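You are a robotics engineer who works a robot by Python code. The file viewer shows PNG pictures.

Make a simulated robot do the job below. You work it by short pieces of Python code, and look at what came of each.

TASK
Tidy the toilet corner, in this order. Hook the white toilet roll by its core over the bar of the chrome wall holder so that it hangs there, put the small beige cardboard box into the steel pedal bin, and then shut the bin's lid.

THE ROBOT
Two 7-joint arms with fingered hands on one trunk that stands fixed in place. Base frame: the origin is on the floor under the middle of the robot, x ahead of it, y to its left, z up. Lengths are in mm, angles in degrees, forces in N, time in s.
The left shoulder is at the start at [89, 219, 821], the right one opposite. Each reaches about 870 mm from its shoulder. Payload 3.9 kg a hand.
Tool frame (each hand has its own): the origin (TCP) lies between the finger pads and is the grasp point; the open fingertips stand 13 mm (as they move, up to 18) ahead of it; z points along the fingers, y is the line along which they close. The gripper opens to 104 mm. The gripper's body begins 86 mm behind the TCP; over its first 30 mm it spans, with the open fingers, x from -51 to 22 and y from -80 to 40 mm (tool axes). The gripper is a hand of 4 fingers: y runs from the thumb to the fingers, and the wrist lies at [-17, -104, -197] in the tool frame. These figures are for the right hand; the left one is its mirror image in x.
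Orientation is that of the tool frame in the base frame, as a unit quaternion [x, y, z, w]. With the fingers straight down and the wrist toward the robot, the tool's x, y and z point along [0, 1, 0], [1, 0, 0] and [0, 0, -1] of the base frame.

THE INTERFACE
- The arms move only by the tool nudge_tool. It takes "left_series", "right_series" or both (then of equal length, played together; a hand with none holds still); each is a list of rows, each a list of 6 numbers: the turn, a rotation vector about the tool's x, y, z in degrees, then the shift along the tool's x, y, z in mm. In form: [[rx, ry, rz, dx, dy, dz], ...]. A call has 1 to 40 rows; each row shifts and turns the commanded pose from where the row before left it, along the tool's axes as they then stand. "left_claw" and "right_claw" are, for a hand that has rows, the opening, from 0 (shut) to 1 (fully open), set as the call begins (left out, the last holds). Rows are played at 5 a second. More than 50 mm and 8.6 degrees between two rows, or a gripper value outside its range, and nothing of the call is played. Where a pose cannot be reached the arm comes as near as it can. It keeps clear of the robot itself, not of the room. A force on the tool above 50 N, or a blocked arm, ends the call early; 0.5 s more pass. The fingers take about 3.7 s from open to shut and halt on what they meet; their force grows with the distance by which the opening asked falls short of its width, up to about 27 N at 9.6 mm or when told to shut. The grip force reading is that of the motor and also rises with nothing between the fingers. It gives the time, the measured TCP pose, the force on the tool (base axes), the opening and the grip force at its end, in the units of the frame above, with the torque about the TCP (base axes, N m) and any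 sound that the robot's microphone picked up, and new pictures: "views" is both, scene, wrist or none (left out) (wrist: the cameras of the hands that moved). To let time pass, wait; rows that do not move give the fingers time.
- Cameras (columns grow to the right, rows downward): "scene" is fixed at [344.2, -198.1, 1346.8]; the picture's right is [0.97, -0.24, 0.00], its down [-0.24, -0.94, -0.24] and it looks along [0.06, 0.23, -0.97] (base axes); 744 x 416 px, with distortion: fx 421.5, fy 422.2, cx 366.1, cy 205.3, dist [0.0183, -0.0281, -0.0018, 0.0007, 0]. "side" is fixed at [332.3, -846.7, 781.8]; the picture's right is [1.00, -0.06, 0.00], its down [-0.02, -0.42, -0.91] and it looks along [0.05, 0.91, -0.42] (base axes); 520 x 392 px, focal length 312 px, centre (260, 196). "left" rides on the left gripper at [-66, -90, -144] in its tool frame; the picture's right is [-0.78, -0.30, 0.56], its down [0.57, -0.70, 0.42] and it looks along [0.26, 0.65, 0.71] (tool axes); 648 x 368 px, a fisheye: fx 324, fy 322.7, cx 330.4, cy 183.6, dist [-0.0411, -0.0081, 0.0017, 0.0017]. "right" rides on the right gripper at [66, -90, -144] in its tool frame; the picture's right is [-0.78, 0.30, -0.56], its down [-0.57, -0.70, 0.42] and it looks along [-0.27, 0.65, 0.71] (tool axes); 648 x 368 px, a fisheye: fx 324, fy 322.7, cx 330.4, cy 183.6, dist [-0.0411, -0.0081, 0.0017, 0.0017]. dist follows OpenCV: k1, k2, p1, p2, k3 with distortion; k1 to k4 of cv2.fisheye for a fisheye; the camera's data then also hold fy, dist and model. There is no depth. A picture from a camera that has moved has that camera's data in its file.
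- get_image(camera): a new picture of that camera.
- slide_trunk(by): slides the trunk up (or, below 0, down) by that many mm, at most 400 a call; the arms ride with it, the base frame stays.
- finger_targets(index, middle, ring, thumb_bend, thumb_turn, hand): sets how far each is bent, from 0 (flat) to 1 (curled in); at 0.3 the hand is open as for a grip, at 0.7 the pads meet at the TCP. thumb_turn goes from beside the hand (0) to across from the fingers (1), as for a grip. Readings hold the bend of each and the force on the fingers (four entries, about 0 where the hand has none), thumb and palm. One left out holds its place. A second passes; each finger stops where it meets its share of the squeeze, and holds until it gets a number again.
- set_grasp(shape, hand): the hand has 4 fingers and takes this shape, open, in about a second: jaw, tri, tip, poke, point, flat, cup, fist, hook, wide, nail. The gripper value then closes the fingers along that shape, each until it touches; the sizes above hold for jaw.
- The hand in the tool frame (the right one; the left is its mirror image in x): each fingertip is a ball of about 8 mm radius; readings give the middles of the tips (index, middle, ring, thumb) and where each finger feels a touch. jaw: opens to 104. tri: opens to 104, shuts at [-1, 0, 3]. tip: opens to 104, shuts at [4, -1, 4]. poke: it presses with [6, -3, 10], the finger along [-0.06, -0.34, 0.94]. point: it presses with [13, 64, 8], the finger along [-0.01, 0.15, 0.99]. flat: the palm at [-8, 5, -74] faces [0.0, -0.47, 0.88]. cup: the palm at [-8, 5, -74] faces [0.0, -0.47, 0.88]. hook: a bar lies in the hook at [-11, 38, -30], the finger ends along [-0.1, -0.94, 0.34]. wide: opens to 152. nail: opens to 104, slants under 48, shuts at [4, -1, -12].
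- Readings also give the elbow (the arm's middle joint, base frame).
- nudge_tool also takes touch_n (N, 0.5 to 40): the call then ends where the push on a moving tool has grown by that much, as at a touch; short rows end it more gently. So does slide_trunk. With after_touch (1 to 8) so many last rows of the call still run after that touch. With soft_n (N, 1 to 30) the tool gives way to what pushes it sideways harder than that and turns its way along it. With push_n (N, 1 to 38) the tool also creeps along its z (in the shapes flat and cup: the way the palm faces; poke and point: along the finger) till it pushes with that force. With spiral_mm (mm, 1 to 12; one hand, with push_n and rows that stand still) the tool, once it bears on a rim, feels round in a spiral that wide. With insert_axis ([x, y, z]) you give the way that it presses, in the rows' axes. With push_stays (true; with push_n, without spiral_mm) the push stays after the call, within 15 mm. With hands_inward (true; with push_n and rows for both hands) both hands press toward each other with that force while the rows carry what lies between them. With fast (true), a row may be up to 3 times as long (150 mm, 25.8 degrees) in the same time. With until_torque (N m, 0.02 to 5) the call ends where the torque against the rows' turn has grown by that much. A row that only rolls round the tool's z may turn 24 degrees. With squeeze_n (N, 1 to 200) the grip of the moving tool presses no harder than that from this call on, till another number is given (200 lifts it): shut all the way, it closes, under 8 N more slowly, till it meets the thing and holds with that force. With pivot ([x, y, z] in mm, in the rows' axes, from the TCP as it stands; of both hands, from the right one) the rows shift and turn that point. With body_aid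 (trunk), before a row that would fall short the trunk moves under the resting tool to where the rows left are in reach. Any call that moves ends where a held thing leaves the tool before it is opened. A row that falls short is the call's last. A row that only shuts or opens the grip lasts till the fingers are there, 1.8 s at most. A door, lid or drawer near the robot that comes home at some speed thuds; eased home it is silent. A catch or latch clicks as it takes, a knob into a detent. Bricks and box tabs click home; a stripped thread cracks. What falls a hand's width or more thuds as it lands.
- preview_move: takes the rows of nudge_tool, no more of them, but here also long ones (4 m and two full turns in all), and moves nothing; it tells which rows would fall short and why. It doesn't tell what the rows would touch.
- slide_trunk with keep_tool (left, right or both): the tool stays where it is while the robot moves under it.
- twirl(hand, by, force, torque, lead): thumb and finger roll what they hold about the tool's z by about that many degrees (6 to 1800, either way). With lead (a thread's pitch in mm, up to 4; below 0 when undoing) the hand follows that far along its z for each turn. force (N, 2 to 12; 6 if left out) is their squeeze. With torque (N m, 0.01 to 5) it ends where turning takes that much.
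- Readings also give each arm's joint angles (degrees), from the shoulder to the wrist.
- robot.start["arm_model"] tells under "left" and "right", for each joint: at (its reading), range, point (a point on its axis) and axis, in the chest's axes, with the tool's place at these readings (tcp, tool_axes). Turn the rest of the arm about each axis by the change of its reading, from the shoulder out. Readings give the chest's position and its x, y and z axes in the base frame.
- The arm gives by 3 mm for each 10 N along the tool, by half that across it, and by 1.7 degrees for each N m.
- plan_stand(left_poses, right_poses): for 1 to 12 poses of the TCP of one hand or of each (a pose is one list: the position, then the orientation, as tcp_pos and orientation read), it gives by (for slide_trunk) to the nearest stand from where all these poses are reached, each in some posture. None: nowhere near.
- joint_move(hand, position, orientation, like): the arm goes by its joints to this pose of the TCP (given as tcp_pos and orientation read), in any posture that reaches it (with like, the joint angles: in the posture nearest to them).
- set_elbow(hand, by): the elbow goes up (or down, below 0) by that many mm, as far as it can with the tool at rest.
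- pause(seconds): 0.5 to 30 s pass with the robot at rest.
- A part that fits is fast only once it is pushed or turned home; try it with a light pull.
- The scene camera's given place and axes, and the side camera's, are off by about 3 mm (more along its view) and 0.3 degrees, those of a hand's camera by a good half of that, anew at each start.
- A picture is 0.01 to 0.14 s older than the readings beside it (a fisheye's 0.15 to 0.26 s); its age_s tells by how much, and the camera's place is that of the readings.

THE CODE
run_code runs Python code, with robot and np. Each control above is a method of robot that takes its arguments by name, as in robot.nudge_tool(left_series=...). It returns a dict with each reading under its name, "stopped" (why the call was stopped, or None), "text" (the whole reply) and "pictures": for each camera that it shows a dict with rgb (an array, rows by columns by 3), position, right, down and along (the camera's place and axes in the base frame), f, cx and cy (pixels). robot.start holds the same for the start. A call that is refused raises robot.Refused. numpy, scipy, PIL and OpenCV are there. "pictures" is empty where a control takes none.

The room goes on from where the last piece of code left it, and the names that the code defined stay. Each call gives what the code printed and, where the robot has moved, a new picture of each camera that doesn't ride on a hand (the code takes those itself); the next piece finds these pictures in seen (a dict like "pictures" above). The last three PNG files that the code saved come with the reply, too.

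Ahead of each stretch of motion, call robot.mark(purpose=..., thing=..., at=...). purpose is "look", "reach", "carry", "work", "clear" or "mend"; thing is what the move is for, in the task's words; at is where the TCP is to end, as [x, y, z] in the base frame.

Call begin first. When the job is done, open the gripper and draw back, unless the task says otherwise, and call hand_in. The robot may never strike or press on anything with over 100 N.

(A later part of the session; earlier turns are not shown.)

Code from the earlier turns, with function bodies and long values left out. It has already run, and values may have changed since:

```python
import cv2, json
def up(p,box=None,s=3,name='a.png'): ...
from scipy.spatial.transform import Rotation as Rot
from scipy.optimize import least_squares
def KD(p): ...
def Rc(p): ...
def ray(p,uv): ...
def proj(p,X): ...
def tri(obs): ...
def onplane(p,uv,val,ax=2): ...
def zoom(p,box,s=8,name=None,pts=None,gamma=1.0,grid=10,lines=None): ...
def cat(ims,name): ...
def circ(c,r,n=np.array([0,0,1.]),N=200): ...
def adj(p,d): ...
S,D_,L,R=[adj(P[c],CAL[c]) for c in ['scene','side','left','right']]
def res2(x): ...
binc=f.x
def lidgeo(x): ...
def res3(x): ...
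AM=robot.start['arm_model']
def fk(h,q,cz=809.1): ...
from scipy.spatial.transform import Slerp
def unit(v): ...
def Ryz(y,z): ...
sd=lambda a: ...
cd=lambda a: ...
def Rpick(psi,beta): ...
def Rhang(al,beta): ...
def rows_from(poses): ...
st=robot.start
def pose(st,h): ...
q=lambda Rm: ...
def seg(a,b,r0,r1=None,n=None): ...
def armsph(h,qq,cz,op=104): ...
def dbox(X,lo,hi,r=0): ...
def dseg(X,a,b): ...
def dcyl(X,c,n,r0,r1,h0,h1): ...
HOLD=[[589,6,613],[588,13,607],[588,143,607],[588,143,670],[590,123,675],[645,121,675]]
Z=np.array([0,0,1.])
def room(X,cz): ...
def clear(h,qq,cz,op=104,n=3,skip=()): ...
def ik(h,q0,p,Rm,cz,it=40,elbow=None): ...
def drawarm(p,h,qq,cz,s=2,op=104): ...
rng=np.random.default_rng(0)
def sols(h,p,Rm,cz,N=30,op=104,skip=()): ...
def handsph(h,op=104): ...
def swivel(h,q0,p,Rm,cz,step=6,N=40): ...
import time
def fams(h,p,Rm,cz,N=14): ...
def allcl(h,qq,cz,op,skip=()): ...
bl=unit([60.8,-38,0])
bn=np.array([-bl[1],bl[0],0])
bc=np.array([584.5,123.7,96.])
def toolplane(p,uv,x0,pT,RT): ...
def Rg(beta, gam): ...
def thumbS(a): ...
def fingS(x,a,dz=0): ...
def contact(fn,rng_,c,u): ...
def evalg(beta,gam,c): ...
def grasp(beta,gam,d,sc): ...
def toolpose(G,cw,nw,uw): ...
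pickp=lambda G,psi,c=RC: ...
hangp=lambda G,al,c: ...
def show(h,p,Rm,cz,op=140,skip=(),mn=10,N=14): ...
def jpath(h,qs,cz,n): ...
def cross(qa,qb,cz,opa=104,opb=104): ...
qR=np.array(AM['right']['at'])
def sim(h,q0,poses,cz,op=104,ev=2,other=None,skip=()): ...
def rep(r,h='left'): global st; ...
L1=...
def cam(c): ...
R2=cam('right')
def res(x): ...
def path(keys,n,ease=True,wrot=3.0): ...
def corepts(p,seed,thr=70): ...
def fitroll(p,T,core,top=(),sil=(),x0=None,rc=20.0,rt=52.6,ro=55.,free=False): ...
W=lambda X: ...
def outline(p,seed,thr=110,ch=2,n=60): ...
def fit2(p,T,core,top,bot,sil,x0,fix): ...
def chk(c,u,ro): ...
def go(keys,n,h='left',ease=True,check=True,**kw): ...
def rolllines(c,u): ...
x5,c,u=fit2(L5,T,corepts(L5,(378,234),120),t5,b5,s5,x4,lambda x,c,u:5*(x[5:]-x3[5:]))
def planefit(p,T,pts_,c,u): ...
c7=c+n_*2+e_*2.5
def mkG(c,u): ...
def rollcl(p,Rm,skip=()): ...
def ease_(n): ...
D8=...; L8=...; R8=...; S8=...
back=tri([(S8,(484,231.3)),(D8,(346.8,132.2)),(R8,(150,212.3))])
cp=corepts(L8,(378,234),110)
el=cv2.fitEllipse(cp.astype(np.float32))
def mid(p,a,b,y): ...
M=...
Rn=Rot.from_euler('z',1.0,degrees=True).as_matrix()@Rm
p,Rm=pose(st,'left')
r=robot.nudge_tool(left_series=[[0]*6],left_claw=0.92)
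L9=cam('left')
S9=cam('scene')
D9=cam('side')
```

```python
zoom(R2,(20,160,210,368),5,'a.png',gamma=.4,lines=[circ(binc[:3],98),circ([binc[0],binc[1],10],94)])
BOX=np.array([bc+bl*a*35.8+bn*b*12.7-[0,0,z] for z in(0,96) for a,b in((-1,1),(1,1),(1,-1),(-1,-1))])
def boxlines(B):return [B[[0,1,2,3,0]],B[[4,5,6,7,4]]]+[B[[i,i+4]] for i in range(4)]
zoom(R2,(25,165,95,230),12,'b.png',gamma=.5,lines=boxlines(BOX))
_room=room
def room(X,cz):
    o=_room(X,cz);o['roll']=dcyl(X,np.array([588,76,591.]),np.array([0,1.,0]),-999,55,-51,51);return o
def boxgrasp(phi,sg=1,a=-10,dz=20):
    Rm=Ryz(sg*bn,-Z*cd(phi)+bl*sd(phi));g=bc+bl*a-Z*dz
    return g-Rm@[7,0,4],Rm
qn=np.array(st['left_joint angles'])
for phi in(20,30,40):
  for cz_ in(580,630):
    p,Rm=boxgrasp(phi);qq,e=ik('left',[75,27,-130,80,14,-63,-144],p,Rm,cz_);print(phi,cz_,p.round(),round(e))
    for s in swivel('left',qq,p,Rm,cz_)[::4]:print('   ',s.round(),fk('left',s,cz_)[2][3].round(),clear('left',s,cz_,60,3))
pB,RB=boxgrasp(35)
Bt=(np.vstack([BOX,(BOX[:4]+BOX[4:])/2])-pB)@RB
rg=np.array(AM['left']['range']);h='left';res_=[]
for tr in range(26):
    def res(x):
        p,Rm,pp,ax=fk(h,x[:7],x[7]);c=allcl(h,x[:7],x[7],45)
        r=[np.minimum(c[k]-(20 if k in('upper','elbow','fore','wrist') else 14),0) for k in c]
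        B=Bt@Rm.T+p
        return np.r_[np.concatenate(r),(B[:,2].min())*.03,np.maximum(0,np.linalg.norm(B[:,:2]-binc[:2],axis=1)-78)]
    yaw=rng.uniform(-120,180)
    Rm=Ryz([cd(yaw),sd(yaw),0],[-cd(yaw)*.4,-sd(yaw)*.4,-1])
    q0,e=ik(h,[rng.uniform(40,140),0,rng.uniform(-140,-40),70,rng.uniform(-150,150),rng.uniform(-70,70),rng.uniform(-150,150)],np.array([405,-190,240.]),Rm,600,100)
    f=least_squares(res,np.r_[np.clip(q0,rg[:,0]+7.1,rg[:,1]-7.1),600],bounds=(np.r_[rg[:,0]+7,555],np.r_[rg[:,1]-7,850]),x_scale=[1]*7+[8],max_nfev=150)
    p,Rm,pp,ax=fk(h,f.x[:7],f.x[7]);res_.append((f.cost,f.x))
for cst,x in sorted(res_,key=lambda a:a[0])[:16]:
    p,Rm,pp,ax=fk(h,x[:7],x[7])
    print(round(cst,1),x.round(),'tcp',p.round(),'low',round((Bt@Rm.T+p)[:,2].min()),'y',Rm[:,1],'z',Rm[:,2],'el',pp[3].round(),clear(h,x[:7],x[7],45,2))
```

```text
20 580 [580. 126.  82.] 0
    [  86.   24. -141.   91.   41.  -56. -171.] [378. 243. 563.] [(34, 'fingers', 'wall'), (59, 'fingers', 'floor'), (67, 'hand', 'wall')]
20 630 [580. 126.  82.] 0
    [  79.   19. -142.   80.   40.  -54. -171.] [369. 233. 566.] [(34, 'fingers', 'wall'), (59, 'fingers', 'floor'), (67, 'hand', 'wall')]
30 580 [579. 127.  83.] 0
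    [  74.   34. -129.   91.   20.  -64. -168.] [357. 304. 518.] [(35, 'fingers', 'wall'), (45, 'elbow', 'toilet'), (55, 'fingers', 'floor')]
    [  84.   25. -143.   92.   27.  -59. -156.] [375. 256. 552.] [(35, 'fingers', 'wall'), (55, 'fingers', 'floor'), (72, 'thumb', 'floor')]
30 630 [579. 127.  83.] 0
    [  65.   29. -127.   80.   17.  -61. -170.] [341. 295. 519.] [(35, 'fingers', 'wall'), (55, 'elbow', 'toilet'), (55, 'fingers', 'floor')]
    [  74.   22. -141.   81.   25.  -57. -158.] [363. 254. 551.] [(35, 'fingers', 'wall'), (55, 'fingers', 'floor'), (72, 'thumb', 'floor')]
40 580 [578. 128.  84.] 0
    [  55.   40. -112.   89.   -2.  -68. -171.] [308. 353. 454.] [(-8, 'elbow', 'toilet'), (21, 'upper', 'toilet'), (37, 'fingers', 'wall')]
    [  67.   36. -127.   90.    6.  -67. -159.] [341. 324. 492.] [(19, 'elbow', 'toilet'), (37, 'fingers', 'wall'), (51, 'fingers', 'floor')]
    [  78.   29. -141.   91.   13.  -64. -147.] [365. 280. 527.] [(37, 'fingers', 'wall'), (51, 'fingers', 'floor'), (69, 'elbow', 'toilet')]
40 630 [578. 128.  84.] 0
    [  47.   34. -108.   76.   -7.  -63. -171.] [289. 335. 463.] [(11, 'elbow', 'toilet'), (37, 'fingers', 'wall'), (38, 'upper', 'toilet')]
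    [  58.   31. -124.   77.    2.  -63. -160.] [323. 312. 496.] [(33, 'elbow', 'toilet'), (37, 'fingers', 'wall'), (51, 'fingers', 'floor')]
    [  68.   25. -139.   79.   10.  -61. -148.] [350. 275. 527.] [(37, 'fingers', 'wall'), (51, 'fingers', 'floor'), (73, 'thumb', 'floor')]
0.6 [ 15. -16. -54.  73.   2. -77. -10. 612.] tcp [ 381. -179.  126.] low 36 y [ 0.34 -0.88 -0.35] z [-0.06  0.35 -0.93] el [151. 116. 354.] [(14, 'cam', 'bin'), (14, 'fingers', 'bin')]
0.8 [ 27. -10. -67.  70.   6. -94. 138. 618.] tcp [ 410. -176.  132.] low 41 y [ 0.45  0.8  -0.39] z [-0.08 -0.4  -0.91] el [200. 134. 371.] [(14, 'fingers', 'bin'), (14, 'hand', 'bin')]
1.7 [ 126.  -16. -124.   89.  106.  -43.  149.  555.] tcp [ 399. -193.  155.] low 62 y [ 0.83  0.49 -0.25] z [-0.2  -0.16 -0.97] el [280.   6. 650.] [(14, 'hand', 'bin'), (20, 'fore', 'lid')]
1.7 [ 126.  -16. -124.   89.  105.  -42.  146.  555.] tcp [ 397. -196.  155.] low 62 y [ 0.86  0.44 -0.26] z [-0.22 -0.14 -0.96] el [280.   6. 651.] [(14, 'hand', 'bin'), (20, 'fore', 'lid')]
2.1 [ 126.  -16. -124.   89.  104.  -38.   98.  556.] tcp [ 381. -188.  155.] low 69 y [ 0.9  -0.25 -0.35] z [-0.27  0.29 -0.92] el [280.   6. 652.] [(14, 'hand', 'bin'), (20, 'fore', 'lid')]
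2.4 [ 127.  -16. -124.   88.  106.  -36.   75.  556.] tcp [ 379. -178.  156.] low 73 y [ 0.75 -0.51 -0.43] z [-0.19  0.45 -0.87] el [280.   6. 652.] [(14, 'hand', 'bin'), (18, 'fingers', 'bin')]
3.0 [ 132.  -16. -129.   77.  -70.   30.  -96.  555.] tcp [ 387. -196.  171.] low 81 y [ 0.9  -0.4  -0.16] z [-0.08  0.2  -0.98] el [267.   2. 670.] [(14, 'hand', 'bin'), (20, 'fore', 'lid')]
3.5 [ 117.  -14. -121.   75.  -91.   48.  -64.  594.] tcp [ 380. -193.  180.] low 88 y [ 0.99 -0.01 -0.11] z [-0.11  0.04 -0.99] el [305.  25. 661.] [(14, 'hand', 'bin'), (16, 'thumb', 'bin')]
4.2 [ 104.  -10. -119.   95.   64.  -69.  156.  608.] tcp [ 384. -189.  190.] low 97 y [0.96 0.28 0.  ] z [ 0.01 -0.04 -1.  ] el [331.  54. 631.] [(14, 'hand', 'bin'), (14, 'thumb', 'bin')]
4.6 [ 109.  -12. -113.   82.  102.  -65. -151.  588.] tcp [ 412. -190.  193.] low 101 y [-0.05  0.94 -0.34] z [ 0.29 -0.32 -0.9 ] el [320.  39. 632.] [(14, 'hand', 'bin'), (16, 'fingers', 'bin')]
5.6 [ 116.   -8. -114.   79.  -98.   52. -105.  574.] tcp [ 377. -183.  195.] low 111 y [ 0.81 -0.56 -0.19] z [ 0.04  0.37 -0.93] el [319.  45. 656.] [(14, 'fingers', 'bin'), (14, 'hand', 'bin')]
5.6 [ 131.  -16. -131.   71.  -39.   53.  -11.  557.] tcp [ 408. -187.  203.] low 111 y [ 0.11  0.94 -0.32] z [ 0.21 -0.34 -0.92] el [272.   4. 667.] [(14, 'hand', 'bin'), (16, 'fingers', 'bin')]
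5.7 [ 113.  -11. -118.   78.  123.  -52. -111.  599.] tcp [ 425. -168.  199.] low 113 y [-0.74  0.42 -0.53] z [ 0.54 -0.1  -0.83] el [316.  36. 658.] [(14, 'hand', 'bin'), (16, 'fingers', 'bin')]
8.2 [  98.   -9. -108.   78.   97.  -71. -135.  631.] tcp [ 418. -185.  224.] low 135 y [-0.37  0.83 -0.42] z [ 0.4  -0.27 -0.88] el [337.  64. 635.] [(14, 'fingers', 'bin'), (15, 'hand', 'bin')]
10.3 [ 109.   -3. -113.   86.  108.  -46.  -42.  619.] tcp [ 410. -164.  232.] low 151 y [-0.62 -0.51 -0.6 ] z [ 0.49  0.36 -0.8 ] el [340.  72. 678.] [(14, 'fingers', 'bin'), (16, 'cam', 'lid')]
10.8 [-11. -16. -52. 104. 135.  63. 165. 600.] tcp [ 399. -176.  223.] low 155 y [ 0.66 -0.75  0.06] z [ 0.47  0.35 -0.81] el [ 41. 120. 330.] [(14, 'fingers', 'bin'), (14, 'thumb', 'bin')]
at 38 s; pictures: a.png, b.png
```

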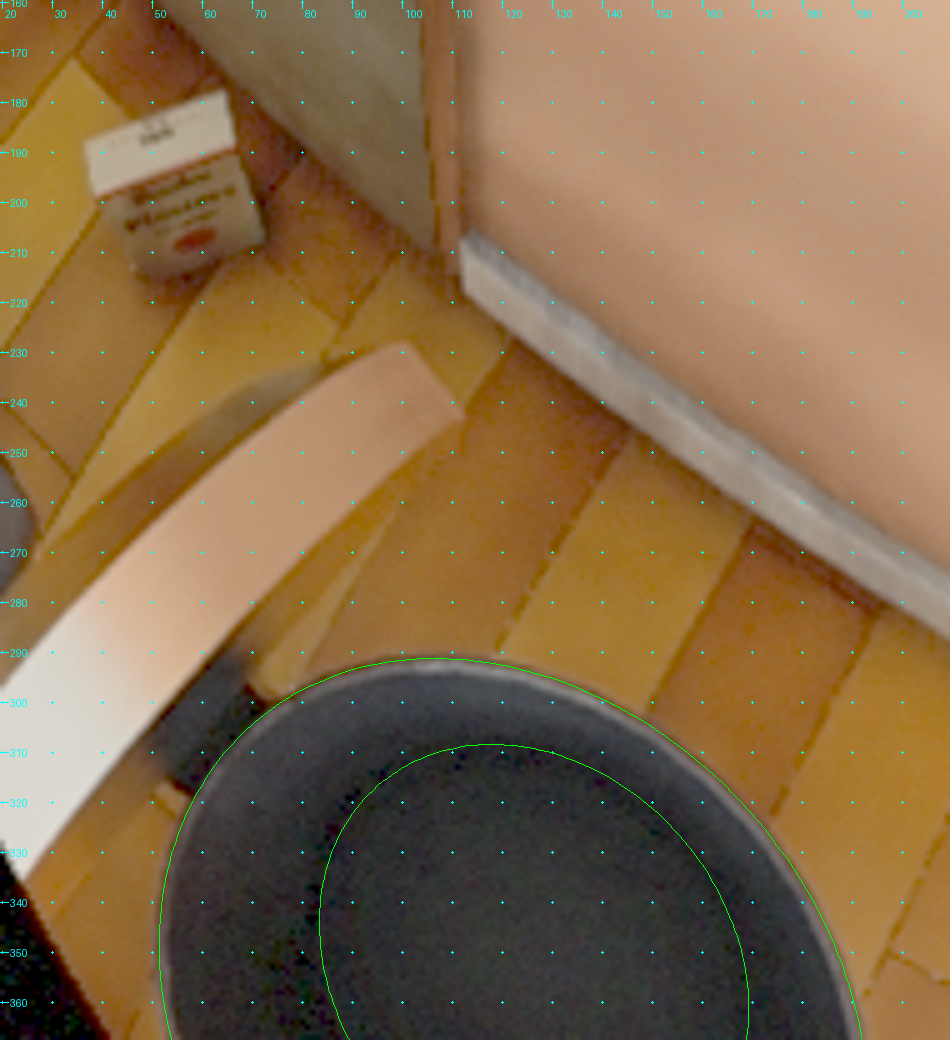

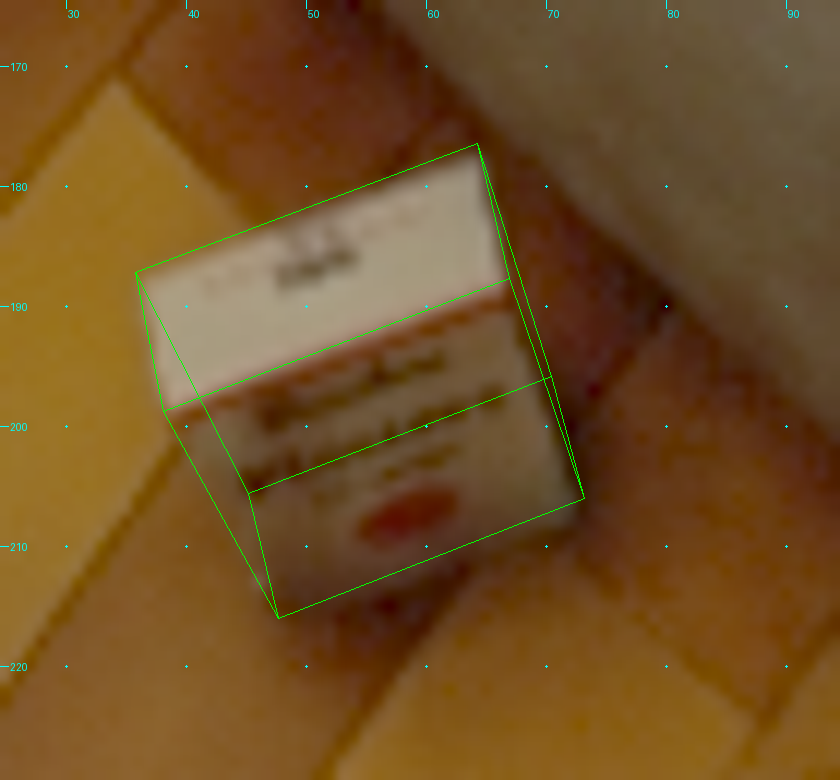

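```python
_room2=room
def room(X,cz):
    o=_room2(X,cz);o['head']=dbox(X,[-90,-120,cz+130],[150,120,cz+420],40);return o
CZB=560.
PHI=33;pB,RB=boxgrasp(PHI,a=-12,dz=20);Bt=(np.vstack([BOX,(BOX[:4]+BOX[4:])/2])-pB)@RB
for marg in((20,14),(26,18)):
    def res(x):
        p,Rm,pp,ax=fk(h,x,CZB);c=allcl(h,x,CZB,42)
        r=[np.minimum(c[k]-(marg[0] if k in('upper','elbow','fore','wrist') else marg[1]),0) for k in c]
        B=Bt@Rm.T+p
        return np.r_[np.concatenate(r),(B[:,2].min())*.03,np.maximum(0,np.linalg.norm(B[:,:2]-binc[:2],axis=1)-74)]
    f=least_squares(res,[115,-12,-118,85,102,-60,-155],bounds=(rg[:,0]+10,rg[:,1]-10),max_nfev=300);qD=f.x
    p,Rm,pp,ax=fk(h,qD,CZB);print(qD.round(),p.round(),'low',round((Bt@Rm.T+p)[:,2].min()),'y',Rm[:,1],'z',Rm[:,2],pp[3].round(),pp[5].round(),clear(h,qD,CZB,42,6))
    for s in swivel(h,qD,p,Rm,CZB,8,3):print('     ',s.round(),clear(h,s,CZB,42,1,skip=('bin',)))
def trajopt(h,Q0,cz,op,marg,held=None,w=.25,nfev=25,lim=9):
    rg=np.array(AM[h]['range']);n=len(Q0);wj=np.array([1.5,1.5,1.2,1.2,.8,.8,.5])
    def col(qq,i):
        c=allcl(h,qq,cz,op(i) if callable(op) else op);m=marg(i)
        r=[np.minimum(c[k]-(m+8 if k in('upper','elbow','fore','wrist') else m),0) for k in c]
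        if held is not None:
            p,Rm,_,_=fk(h,qq,cz);d=np.min([v for k,v in room(held@Rm.T+p,cz).items()],0);r.append(np.minimum(d-m,0))
        return np.concatenate(r)*w
    Q=np.array(Q0,float)
    D1=np.diff(np.eye(n),axis=0)*.35;D2=np.diff(np.eye(n),2,axis=0)*1.0;Dm=np.kron(np.r_[D1,D2],np.diag(wj))
    cost=lambda Q:np.sum((Dm@Q.ravel())**2)+sum(np.sum(col(Q[i],i)**2) for i in range(1,n-1))
    lam=.5;c0=cost(Q)
    for it in range(nfev):
        H=Dm.T@Dm;g=H@Q.ravel()
        for i in range(1,n-1):
            r0=col(Q[i],i)
            if r0.any():
                J=np.array([(col(Q[i]+e*.05,i)-r0)/.05 for e in np.eye(7)]).T
                H[7*i:7*i+7,7*i:7*i+7]+=J.T@J;g[7*i:7*i+7]+=J.T@r0
        for k in range(8):
            d=np.linalg.solve(H[7:-7,7:-7]+lam*np.eye(7*n-14),-g[7:-7]);Qn=Q.copy();Qn[1:-1]=np.clip(Q[1:-1]+d.reshape(-1,7),rg[:,0]+lim,rg[:,1]-lim)
            c1=cost(Qn)
            if c1<c0:Q,c0=Qn,c1;lam/=2;break
            lam*=4
        else:break
    print('cost',round(c0),it);return Q
def showQ(h,Q,cz,op,held=None):
    for s in Q:
        p,Rm,pp,ax=fk(h,s,cz);print(s.round(),p.round(),pp[5].round(),clear(h,s,cz,op,2),'' if held is None else min((int(v.min()),k) for k,v in room(held@Rm.T+p,cz).items()))
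qB,e=ik('left',[82,28,-137,92,20,-61,-156],pB,RB,CZB);print(qB)
qB1,e=ik('left',qB,pB+[-12,5,50],RB,CZB)
pD,RD,_,_=fk(h,qD,CZB)
qU,e=ik(h,qD,pD+[-10,-10,180],RD,CZB);print(qU,e)
qM,e=ik(h,(qU+qB1)/2,np.array([260,-40,400.]),Ryz([0,1,-.2],[.3,-.3,-1]),CZB,100);print(qM,e)
qM0,e=ik(h,(qM+qB1)/2,np.array([400,90,300.]),Ryz([.3,1,-.1],[.4,-.3,-1]),CZB,100);print(qM0,e)
Q0=jpath(h,[qB1,qM0,qM,qU,qD],CZB,22)
t=time.time();QC=trajopt(h,Q0,CZB,42,lambda i:28 if i<17 else 19,Bt);print(time.time()-t)
showQ(h,QC,CZB,42,Bt)
```

```text
[ 123.  -13. -121.   90.  111.  -47. -162.] [ 411. -184.  166.] low 76 y [ 0.14  0.91 -0.39] z [ 0.17 -0.41 -0.9 ] [294.  19. 652.] [ 346. -198.  380.] [(14, 'hand', 'bin'), (15, 'fingers', 'bin'), (20, 'fore', 'lid'), (39, 'upper', 'head'), (47, 'thumb', 'bin'), (57, 'wrist', 'bin')]
      [ 133.  -20. -125.   87.  128.  -40. -169.] [(13, 'upper', 'head')]
      [ 130.  -18. -124.   88.  122.  -42. -167.] [(21, 'upper', 'head')]
      [ 127.  -15. -122.   89.  117.  -44. -164.] [(27, 'fore', 'lid')]
      [ 123.  -13. -121.   90.  111.  -47. -162.] [(20, 'fore', 'lid')]
      [ 119.  -11. -119.   90.  106.  -51. -160.] [(12, 'fore', 'lid')]
      [ 115.   -8. -117.   90.  101.  -54. -159.] [(3, 'fore', 'lid')]
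      [ 111.   -6. -115.   91.   97.  -58. -158.] [(-4, 'fore', 'lid')]
[ 124.  -13. -120.   89.  113.  -49. -162.] [ 414. -188.  176.] low 85 y [ 0.12  0.92 -0.38] z [ 0.19 -0.4  -0.9 ] [291.  18. 656.] [ 348. -204.  388.] [(18, 'hand', 'bin'), (19, 'fingers', 'bin'), (26, 'fore', 'lid'), (37, 'upper', 'head'), (43, 'thumb', 'bin'), (61, 'hand', 'lid')]
      [ 134.  -20. -124.   86.  130.  -41. -170.] [(10, 'upper', 'head')]
      [ 131.  -18. -123.   87.  124.  -43. -167.] [(18, 'upper', 'head')]
      [ 128.  -15. -121.   88.  119.  -46. -164.] [(27, 'upper', 'head')]
      [ 124.  -13. -120.   89.  113.  -49. -162.] [(26, 'fore', 'lid')]
      [ 120.  -11. -118.   89.  108.  -52. -160.] [(18, 'fore', 'lid')]
      [ 116.   -8. -116.   90.  103.  -56. -159.] [(9, 'fore', 'lid')]
      [ 112.   -6. -114.   90.   98.  -59. -158.] [(1, 'fore', 'lid')]
[  82.49   30.91 -138.86   96.24   21.45  -62.5  -156.89]
[ 138.42    5.98 -103.74   98.26  123.68  -64.16 -169.75] 0.039936246145696
[ 131.02   30.54  -82.46  141.57  120.11  -81.12 -135.85] 0.0004698918952420943
[ 169.     -9.29 -146.    143.     60.32   -9.3  -112.69] 21.401923565383736
cost 1297 24
11.253738403320312
[  89.   37. -139.  108.   22.  -65. -158.] [565. 133. 133.] [407. 109. 289.] [(54, 'fingers', 'wall'), (79, 'elbow', 'toilet')] (43, 'wall')
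[  90.   33. -131.  122.   36.  -70. -131.] [462.  59. 142.] [332.  41. 323.] [(27, 'wrist', 'lid'), (45, 'hand', 'lid')] (59, 'floor')
[  92.   29. -120.  132.   47.  -73. -107.] [380.  -7. 185.] [271. -12. 380.] [(13, 'wrist', 'lid'), (25, 'hand', 'lid')] (14, 'bin')
[  96.   26. -106.  135.   53.  -73.  -89.] [356. -93. 264.] [247. -64. 456.] [(6, 'fingers', 'bin'), (13, 'thumb', 'bin')] (-1, 'bin')
[100.  26. -95. 135.  58. -72. -78.] [ 357. -140.  331.] [245. -89. 517.] [(26, 'fingers', 'bin'), (26, 'hand', 'lid')] (27, 'bin')
[103.  26. -89. 133.  64. -71. -73.] [ 364. -163.  375.] [ 251. -105.  558.] [(31, 'wrist', 'trunk'), (35, 'fore', 'trunk')] (48, 'lid')
[106.  26. -85. 130.  69. -70. -71.] [ 367. -179.  403.] [ 256. -118.  586.] [(34, 'wrist', 'trunk'), (38, 'fore', 'trunk')] (57, 'lid')
[109.  25. -83. 128.  74. -69. -73.] [ 366. -191.  419.] [ 259. -130.  605.] [(36, 'wrist', 'trunk'), (40, 'fore', 'trunk')] (67, 'lid')
[111.  24. -82. 125.  79. -67. -76.] [ 363. -203.  427.] [ 262. -141.  616.] [(38, 'wrist', 'trunk'), (42, 'fore', 'trunk')] (77, 'lid')
[113.  23. -82. 123.  83. -66. -80.] [ 361. -213.  431.] [ 266. -151.  623.] [(40, 'wrist', 'trunk'), (44, 'fore', 'trunk')] (88, 'lid')
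[115.  22. -82. 120.  87. -64. -86.] [ 360. -222.  430.] [ 271. -161.  626.] [(43, 'wrist', 'trunk'), (47, 'fore', 'trunk')] (99, 'bin')
[117.  21. -83. 118.  91. -63. -91.] [ 359. -231.  428.] [ 276. -171.  626.] [(47, 'wrist', 'trunk'), (51, 'fore', 'trunk')] (95, 'bin')
[119.  19. -84. 115.  95. -61. -97.] [ 358. -240.  423.] [ 281. -180.  624.] [(52, 'wrist', 'trunk'), (56, 'fore', 'trunk')] (90, 'bin')
[ 121.   18.  -85.  112.   98.  -60. -103.] [ 359. -247.  416.] [ 287. -189.  619.] [(59, 'wrist', 'trunk'), (63, 'fore', 'trunk')] (84, 'bin')
[ 123.   16.  -87.  110.  102.  -59. -110.] [ 361. -253.  407.] [ 293. -198.  612.] [(63, 'upper', 'head'), (67, 'wrist', 'trunk')] (77, 'bin')
[ 124.   14.  -89.  107.  104.  -58. -116.] [ 364. -258.  395.] [ 300. -205.  602.] [(58, 'upper', 'head'), (75, 'wrist', 'trunk')] (67, 'bin')
[ 125.   12.  -91.  105.  107.  -57. -121.] [ 369. -259.  379.] [ 308. -212.  589.] [(53, 'upper', 'head'), (78, 'fingers', 'bin')] (53, 'bin')
[ 126.    9.  -94.  102.  110.  -56. -127.] [ 377. -255.  358.] [ 317. -216.  570.] [(48, 'upper', 'head'), (57, 'fingers', 'bin')] (35, 'bin')
[ 127.    6.  -99.  100.  112.  -56. -133.] [ 388. -243.  330.] [ 328. -218.  544.] [(27, 'fingers', 'bin'), (43, 'upper', 'head')] (16, 'bin')
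[ 127.    3. -104.   97.  113.  -56. -139.] [ 402. -220.  294.] [ 340. -214.  508.] [(22, 'fingers', 'bin'), (36, 'thumb', 'bin')] (7, 'bin')
[ 126.   -2. -110.   95.  114.  -56. -146.] [ 418. -192.  252.] [ 353. -206.  465.] [(24, 'fingers', 'bin'), (33, 'hand', 'bin')] (11, 'bin')
[ 125.   -7. -115.   92.  114.  -53. -154.] [ 421. -185.  214.] [ 354. -204.  426.] [(18, 'hand', 'bin'), (20, 'fingers', 'bin')] (23, 'bin')
[ 124.  -13. -120.   89.  113.  -49. -162.] [ 414. -188.  176.] [ 348. -204.  388.] [(18, 'hand', 'bin'), (19, 'fingers', 'bin')] (19, 'bin')
at 38 s; pictures: none, as the robot has not moved
```

```python
cz=st['chest position'][2];qn=np.array(st['left_joint angles']);p,Rm=pose(st,'left')
pB1=pB+[-14,8,52];dzT=cz-CZB
qB1,e=ik('left',[90,34,-136,108,24,-64,-156],pB1,RB,CZB);print(qB1)
for s in swivel(h,qB1,pB1,RB,CZB,8,4):print('     ',s.round(),fk(h,s,CZB)[2][3].round(),clear(h,s,CZB,60,2))
def mixR(Ra,Rb,t):return Slerp([0,1],Rot.from_matrix([Ra,Rb]))(t).as_matrix()
keys=[(p+[-48,2,-22],mixR(Rm,RB,.03)),(p+[-82,5,-62],mixR(Rm,RB,.17)),(np.array([495,120,440.]),mixR(Rm,RB,.55)),(pB1+[0,0,dzT],RB)]
poses=path([(p,Rm)]+keys,24)
o=sim('left',qn,poses,cz,135,ev=1)
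rows=rows_from(poses);a=np.array(rows);print(np.linalg.norm(a[:,:3],axis=1).max(),np.linalg.norm(a[:,3:],axis=1).max())
print(robot.preview_move(left_series=rows)['text'])
for z in np.linspace(cz,CZB,6):print(z,clear('left',o[-1],z,64),clear('right',qR,z,104,2))
```

```text
[  90.36   36.98 -140.1   108.37   21.94  -65.14 -156.86]
      [  79.   45. -127.  108.   17.  -70. -169.] [348. 347. 542.] [(21, 'elbow', 'toilet'), (51, 'fingers', 'wall')]
      [  83.   43. -131.  108.   18.  -69. -165.] [356. 333. 557.] [(41, 'elbow', 'toilet'), (51, 'fingers', 'wall')]
      [  87.   40. -136.  108.   20.  -67. -161.] [363. 317. 570.] [(51, 'fingers', 'wall'), (62, 'elbow', 'toilet')]
      [  90.   37. -140.  108.   22.  -65. -157.] [369. 300. 583.] [(51, 'fingers', 'wall'), (83, 'elbow', 'toilet')]
      [  94.   34. -144.  108.   24.  -63. -153.] [374. 280. 595.] [(51, 'fingers', 'wall'), (95, 'wrist', 'lid')]
0 [  86.   62. -126.  124.  -21.  -65.  -58.] 0 [576. 105. 581.] [311. 405. 838.] [(6, 'thumb', 'roll'), (19, 'fingers', 'roll')] 
1 [  86.   62. -127.  125.  -22.  -66.  -59.] 0 [568. 105. 578.] [310. 406. 837.] [(10, 'thumb', 'roll'), (21, 'fingers', 'roll')] 
2 [  85.   62. -128.  126.  -23.  -68.  -59.] 0 [557. 106. 574.] [310. 407. 834.] [(17, 'thumb', 'roll'), (26, 'fingers', 'roll')] 
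3 [  84.   62. -129.  128.  -24.  -70.  -59.] 0 [542. 106. 567.] [309. 408. 829.] [(25, 'thumb', 'roll'), (35, 'fingers', 'roll')] 
4 [  83.   62. -130.  129.  -25.  -72.  -61.] 0 [527. 107. 558.] [309. 409. 825.] [(34, 'thumb', 'roll'), (48, 'fingers', 'roll')] 
5 [  83.   61. -132.  130.  -26.  -73.  -63.] 0 [513. 108. 546.] [310. 408. 822.] [(43, 'thumb', 'roll'), (63, 'fingers', 'roll')] 
6 [  83.   60. -134.  130.  -26.  -73.  -66.] 0 [501. 109. 534.] [311. 407. 820.] [(52, 'thumb', 'roll'), (79, 'fingers', 'roll')] 
7 [  84.   60. -136.  130.  -25.  -73.  -70.] 0 [494. 110. 521.] [313. 404. 821.] [(57, 'thumb', 'roll'), (92, 'fingers', 'roll')] 
8 [  85.   59. -138.  130.  -24.  -72.  -74.] 0 [494. 111. 510.] [317. 400. 824.] [(58, 'thumb', 'roll'), (101, 'fingers', 'roll')] 
9 [  86.   58. -140.  129.  -22.  -71.  -79.] 0 [494. 112. 498.] [320. 395. 828.] [(60, 'thumb', 'roll'), (109, 'fingers', 'roll')] 
10 [  87.   56. -141.  128.  -19.  -70.  -83.] 0 [494. 114. 486.] [325. 389. 831.] [(64, 'thumb', 'roll'), (117, 'fingers', 'roll')] 
11 [  88.   55. -143.  128.  -17.  -69.  -87.] 0 [494. 115. 474.] [330. 381. 834.] [(70, 'thumb', 'roll'), (124, 'fingers', 'roll')] 
12 [  90.   53. -144.  127.  -14.  -68.  -92.] 0 [495. 116. 463.] [335. 373. 837.] [(78, 'thumb', 'roll'), (127, 'fingers', 'wall')] 
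13 [  91.   51. -145.  126.  -11.  -68.  -96.] 0 [495. 118. 452.] [340. 364. 840.] [(86, 'thumb', 'roll'), (126, 'fingers', 'wall')] 
14 [  92.   50. -146.  126.   -8.  -67. -101.] 0 [495. 120. 442.] [344. 356. 841.] [(95, 'thumb', 'roll'), (120, 'cam', 'roll')] 
15 [  92.   48. -146.  125.   -5.  -67. -107.] 0 [496. 121. 433.] [347. 351. 841.] [(105, 'thumb', 'roll'), (112, 'cam', 'roll')] 
16 [  92.   47. -146.  124.   -1.  -67. -112.] 0 [499. 123. 424.] [351. 343. 841.] [(103, 'cam', 'roll'), (113, 'thumb', 'roll')] 
17 [  93.   45. -146.  123.    2.  -66. -118.] 0 [505. 125. 415.] [355. 334. 842.] [(93, 'cam', 'roll'), (108, 'fingers', 'wall')] 
18 [  94.   43. -146.  121.    6.  -66. -123.] 0 [512. 127. 406.] [359. 324. 842.] [(83, 'cam', 'roll'), (98, 'fingers', 'wall')] 
19 [  94.   41. -146.  119.   10.  -65. -129.] 0 [521. 128. 398.] [363. 314. 842.] [(72, 'cam', 'roll'), (87, 'fingers', 'wall')] 
20 [  95.   38. -146.  116.   14.  -64. -134.] 0 [532. 130. 390.] [367. 302. 842.] [(61, 'cam', 'roll'), (74, 'fingers', 'wall')] 
21 [  95.   36. -146.  114.   18.  -63. -140.] 0 [543. 132. 382.] [370. 290. 841.] [(51, 'cam', 'roll'), (61, 'fingers', 'wall')] 
22 [  95.   34. -146.  111.   21.  -63. -145.] 0 [552. 134. 377.] [373. 281. 839.] [(44, 'cam', 'roll'), (50, 'fingers', 'wall')] 
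23 [  95.   33. -146.  110.   23.  -62. -148.] 0 [559. 135. 373.] [374. 275. 837.] [(39, 'cam', 'roll'), (41, 'fingers', 'wall')] 
24 [  95.   32. -146.  109.   24.  -62. -151.] 0 [563. 136. 370.] [375. 271. 836.] [(36, 'fingers', 'wall'), (37, 'cam', 'roll')] 
5.892555082343354 17.93094863269184
every row is in reach
left fingertips at the last pose, as now bent (base frame): [[609.0, 196.0, 384.0], [593.0, 208.0, 370.0], [573.0, 220.0, 358.0], [516.0, 71.0, 379.0]]
795.3 [(37, 'cam', 'roll'), (50, 'fingers', 'wall'), (78, 'hand', 'roll')] [(21, 'fingers', 'wall'), (58, 'hand', 'wall')]
748.24 [(50, 'fingers', 'wall'), (67, 'cam', 'roll'), (99, 'hand', 'wall')] [(21, 'fingers', 'wall'), (58, 'hand', 'wall')]
701.18 [(50, 'fingers', 'wall'), (99, 'hand', 'wall'), (101, 'thumb', 'wall')] [(21, 'fingers', 'wall'), (58, 'hand', 'wall')]
654.12 [(50, 'fingers', 'wall'), (99, 'hand', 'wall'), (100, 'wrist', 'lid')] [(21, 'fingers', 'wall'), (58, 'hand', 'wall')]
607.06 [(50, 'fingers', 'wall'), (92, 'wrist', 'lid'), (99, 'hand', 'wall')] [(21, 'fingers', 'wall'), (58, 'hand', 'wall')]
560.0 [(50, 'fingers', 'wall'), (95, 'wrist', 'lid'), (99, 'hand', 'wall')] [(21, 'fingers', 'wall'), (58, 'hand', 'wall')]
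at 38 s; pictures: scene, side
```

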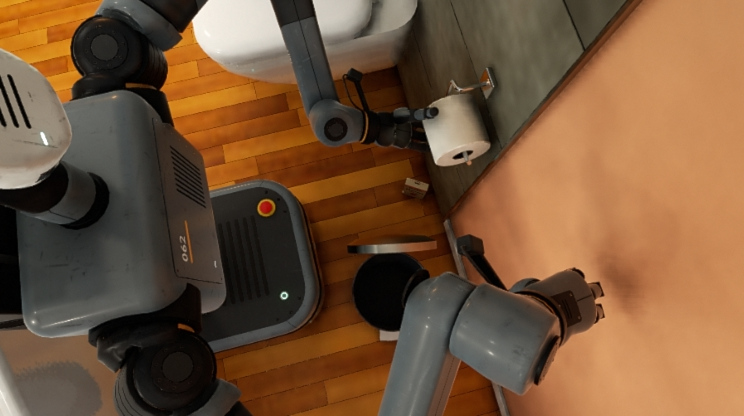

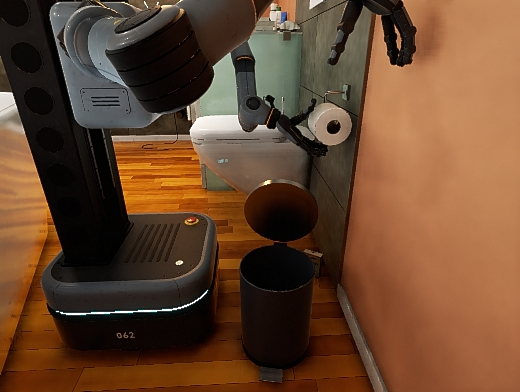

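```python
robot.mark(purpose='clear',thing='white toilet roll',at=[float(v) for v in keys[1][0].round()])
r=go(keys[:2],7)
if r and not r['stopped']:
    robot.mark(purpose='reach',thing='small beige cardboard box',at=[float(v) for v in pB.round()])
    r=go(keys[2:],15,left_claw=0.42)
    if r and not r['stopped']:
        cz=st['chest position'][2];cl=[clear('left',st['left_joint angles'],z,70,1)[0] for z in np.linspace(cz,CZB,8)];print(cl)
        if min(cl)[0]>25:
            r=robot.slide_trunk(by=float(round(CZB-cz)));rep(r)
L10=cam('left');S10=cam('scene');R10=cam('right')
zoom(L10,(180,100,560,368),3.5,'a.png',gamma=.6,grid=20,lines=boxlines(BOX))
cat([zoom(S10,(360,140,460,230),7,gamma=.6,lines=boxlines(BOX)),zoom(R10,(0,130,100,230),7,gamma=.6,lines=boxlines(BOX))],'b.png')
```

```text
stopped: None t 39.9 chest [0.9, 0.9, 792.3]
   left_tcp_pos [493.5, 108.2, 520.6]
   left_orientation [-0.217, 0.636, -0.537, 0.51]
   left_contact_force [-0.6, -0.1, -0.6]
   left_moment [0.02, 0.0, -0.01]
   left_opening 140.2
   left_gripper_force 0.0
   left_shape wide
   left_bend [0.19, 0.2, 0.18, 0.0, 0.96]
   left_finger forces [0.1, 0.0, 0.0, 0.0, 0.0, 0.0]
   left_fingertips [[-13.9, 75.7, -8.6], [11.3, 78.5, -8.2], [37.1, 77.5, -11.6], [0.3, -79.1, -9.9]]
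   left_joint angles [74.4, 64.7, -127.0, 131.0, -26.6, -70.4, -79.1]
   left_elbow [291.1, 428.1, 797.2]
   left joints allow a turn about the tool's z of [120.0, -50.0]
   trunk travel left (down, up) [-247.0, 693.0]
stopped: None t 43.3 chest [0.2, -0.3, 794.6]
   left_tcp_pos [565.8, 138.9, 368.0]
   left_orientation [0.266, 0.921, -0.077, 0.274]
   left_contact_force [-1.5, -0.7, -1.2]
   left_moment [0.01, 0.02, -0.01]
   left_opening 64.6
   left_gripper_force 0.0
   left_shape wide
   left_bend [0.46, 0.46, 0.45, 0.44, 0.99]
   left_finger forces [0.1, 0.0, 0.1, 0.1, 0.1, 0.0]
   left_fingertips [[-10.1, 39.0, 3.8], [10.8, 39.5, 4.4], [32.6, 39.8, -0.1], [-0.5, -41.0, 3.5]]
   left_joint angles [83.3, 42.4, -132.5, 107.6, 18.2, -67.9, -164.3]
   left_elbow [356.2, 332.0, 791.6]
   left joints allow a turn about the tool's z of [40.0, -310.0]
   trunk travel left (down, up) [-247.0, 693.0]
[(37, 'cam', 'roll'), (46, 'fingers', 'wall'), (46, 'fingers', 'wall'), (46, 'fingers', 'wall'), (46, 'fingers', 'wall'), (46, 'fingers', 'wall'), (46, 'fingers', 'wall'), (43, 'elbow', 'toilet')]
stopped: None t 47.1 chest [0.2, -0.4, 558.3]
   left_tcp_pos [565.5, 139.4, 133.9]
   left_orientation [0.265, 0.921, -0.077, 0.275]
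   left_contact_force [0.8, -0.7, -1.4]
   left_moment [0.01, 0.0, -0.02]
   left_opening 64.6
   left_gripper_force 0.1
   left_shape wide
   left_bend [0.46, 0.46, 0.45, 0.44, 0.99]
   left_finger forces [0.1, 0.1, 0.1, 0.0, 0.0, 0.0]
   left_fingertips [[-10.1, 39.0, 3.8], [10.8, 39.5, 4.4], [32.6, 39.8, -0.1], [-0.5, -41.0, 3.5]]
   left_joint angles [83.7, 42.5, -132.6, 108.0, 18.4, -68.0, -164.2]
   left_elbow [353.0, 332.3, 558.6]
   trunk travel left (down, up) [-12.0, 928.0]
at 47 s; pictures: scene, side, a.png, b.png
```

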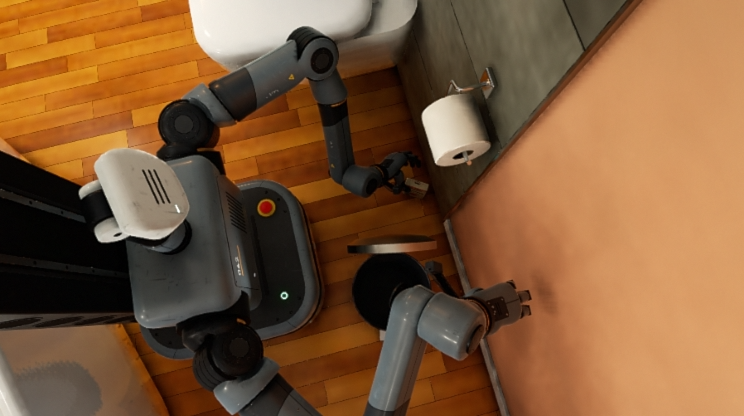

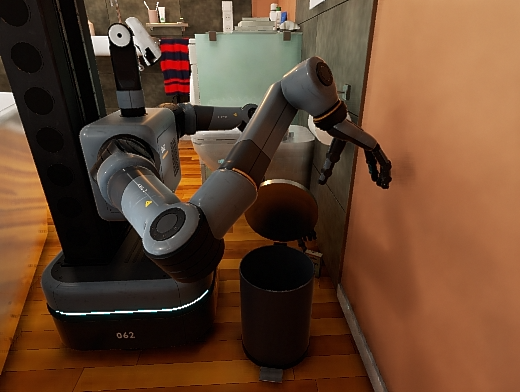

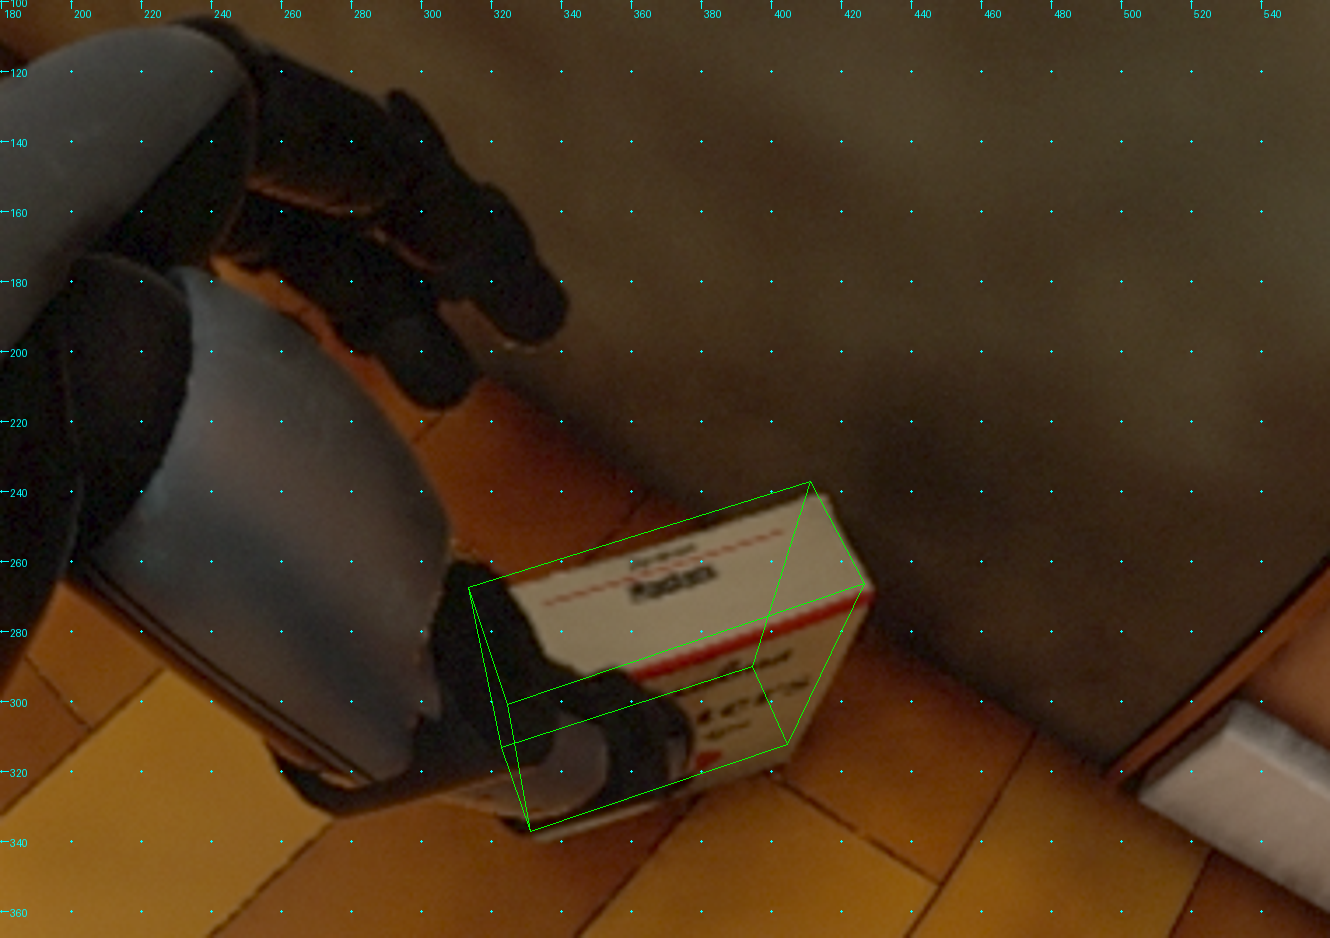

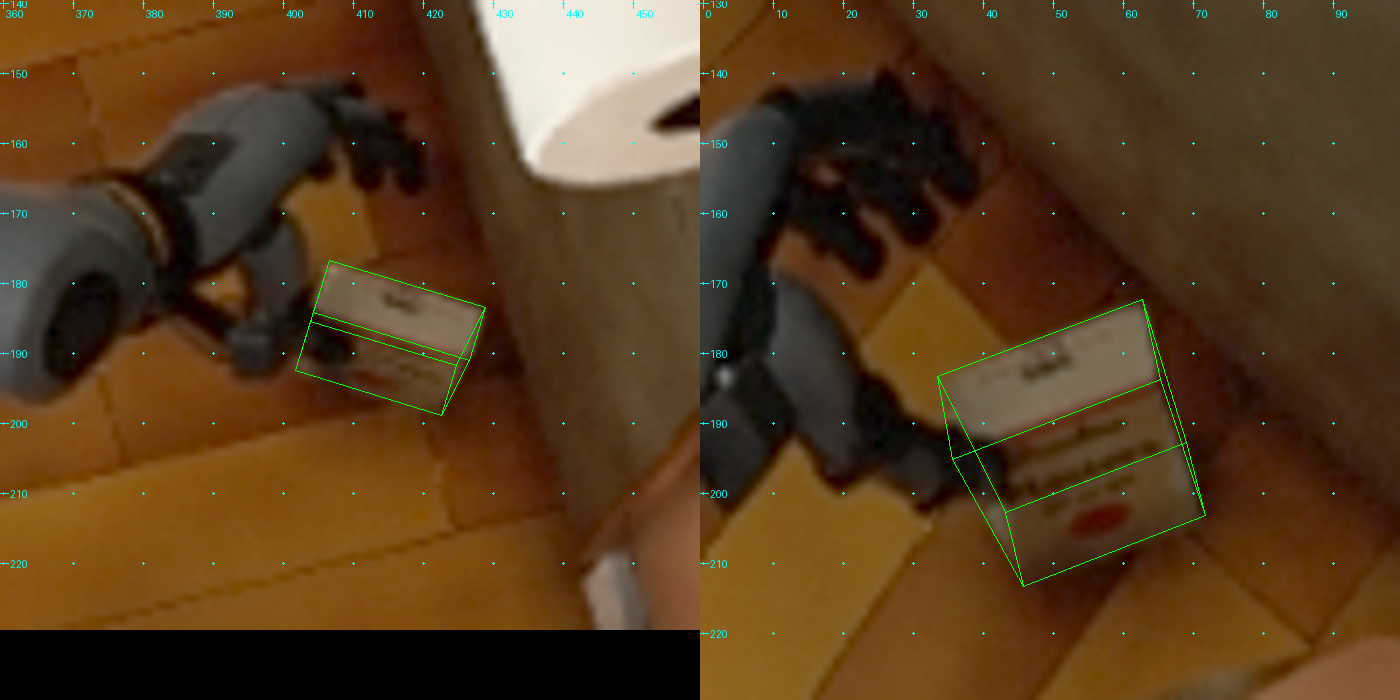

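```python
D10=cam('side')
cand=lambda y,z:np.array([[x,y,z] for x in np.linspace(280,480,9)],float)
ln=[cand(420,455),cand(395,470)]
zoom(L1,(320,0,648,330),3.5,'a.png',grid=20,lines=ln)
zoom(S,(180,0,430,100),5,'b.png',grid=20,gamma=1.5,lines=ln)
cat([zoom(D_,(180,95,320,170),5,grid=20,gamma=1.3,lines=ln),zoom(D10,(160,80,300,170),5,grid=20,gamma=.8)],'c.png')
```

```text
at 47 s; pictures: a.png, b.png, c.png
```

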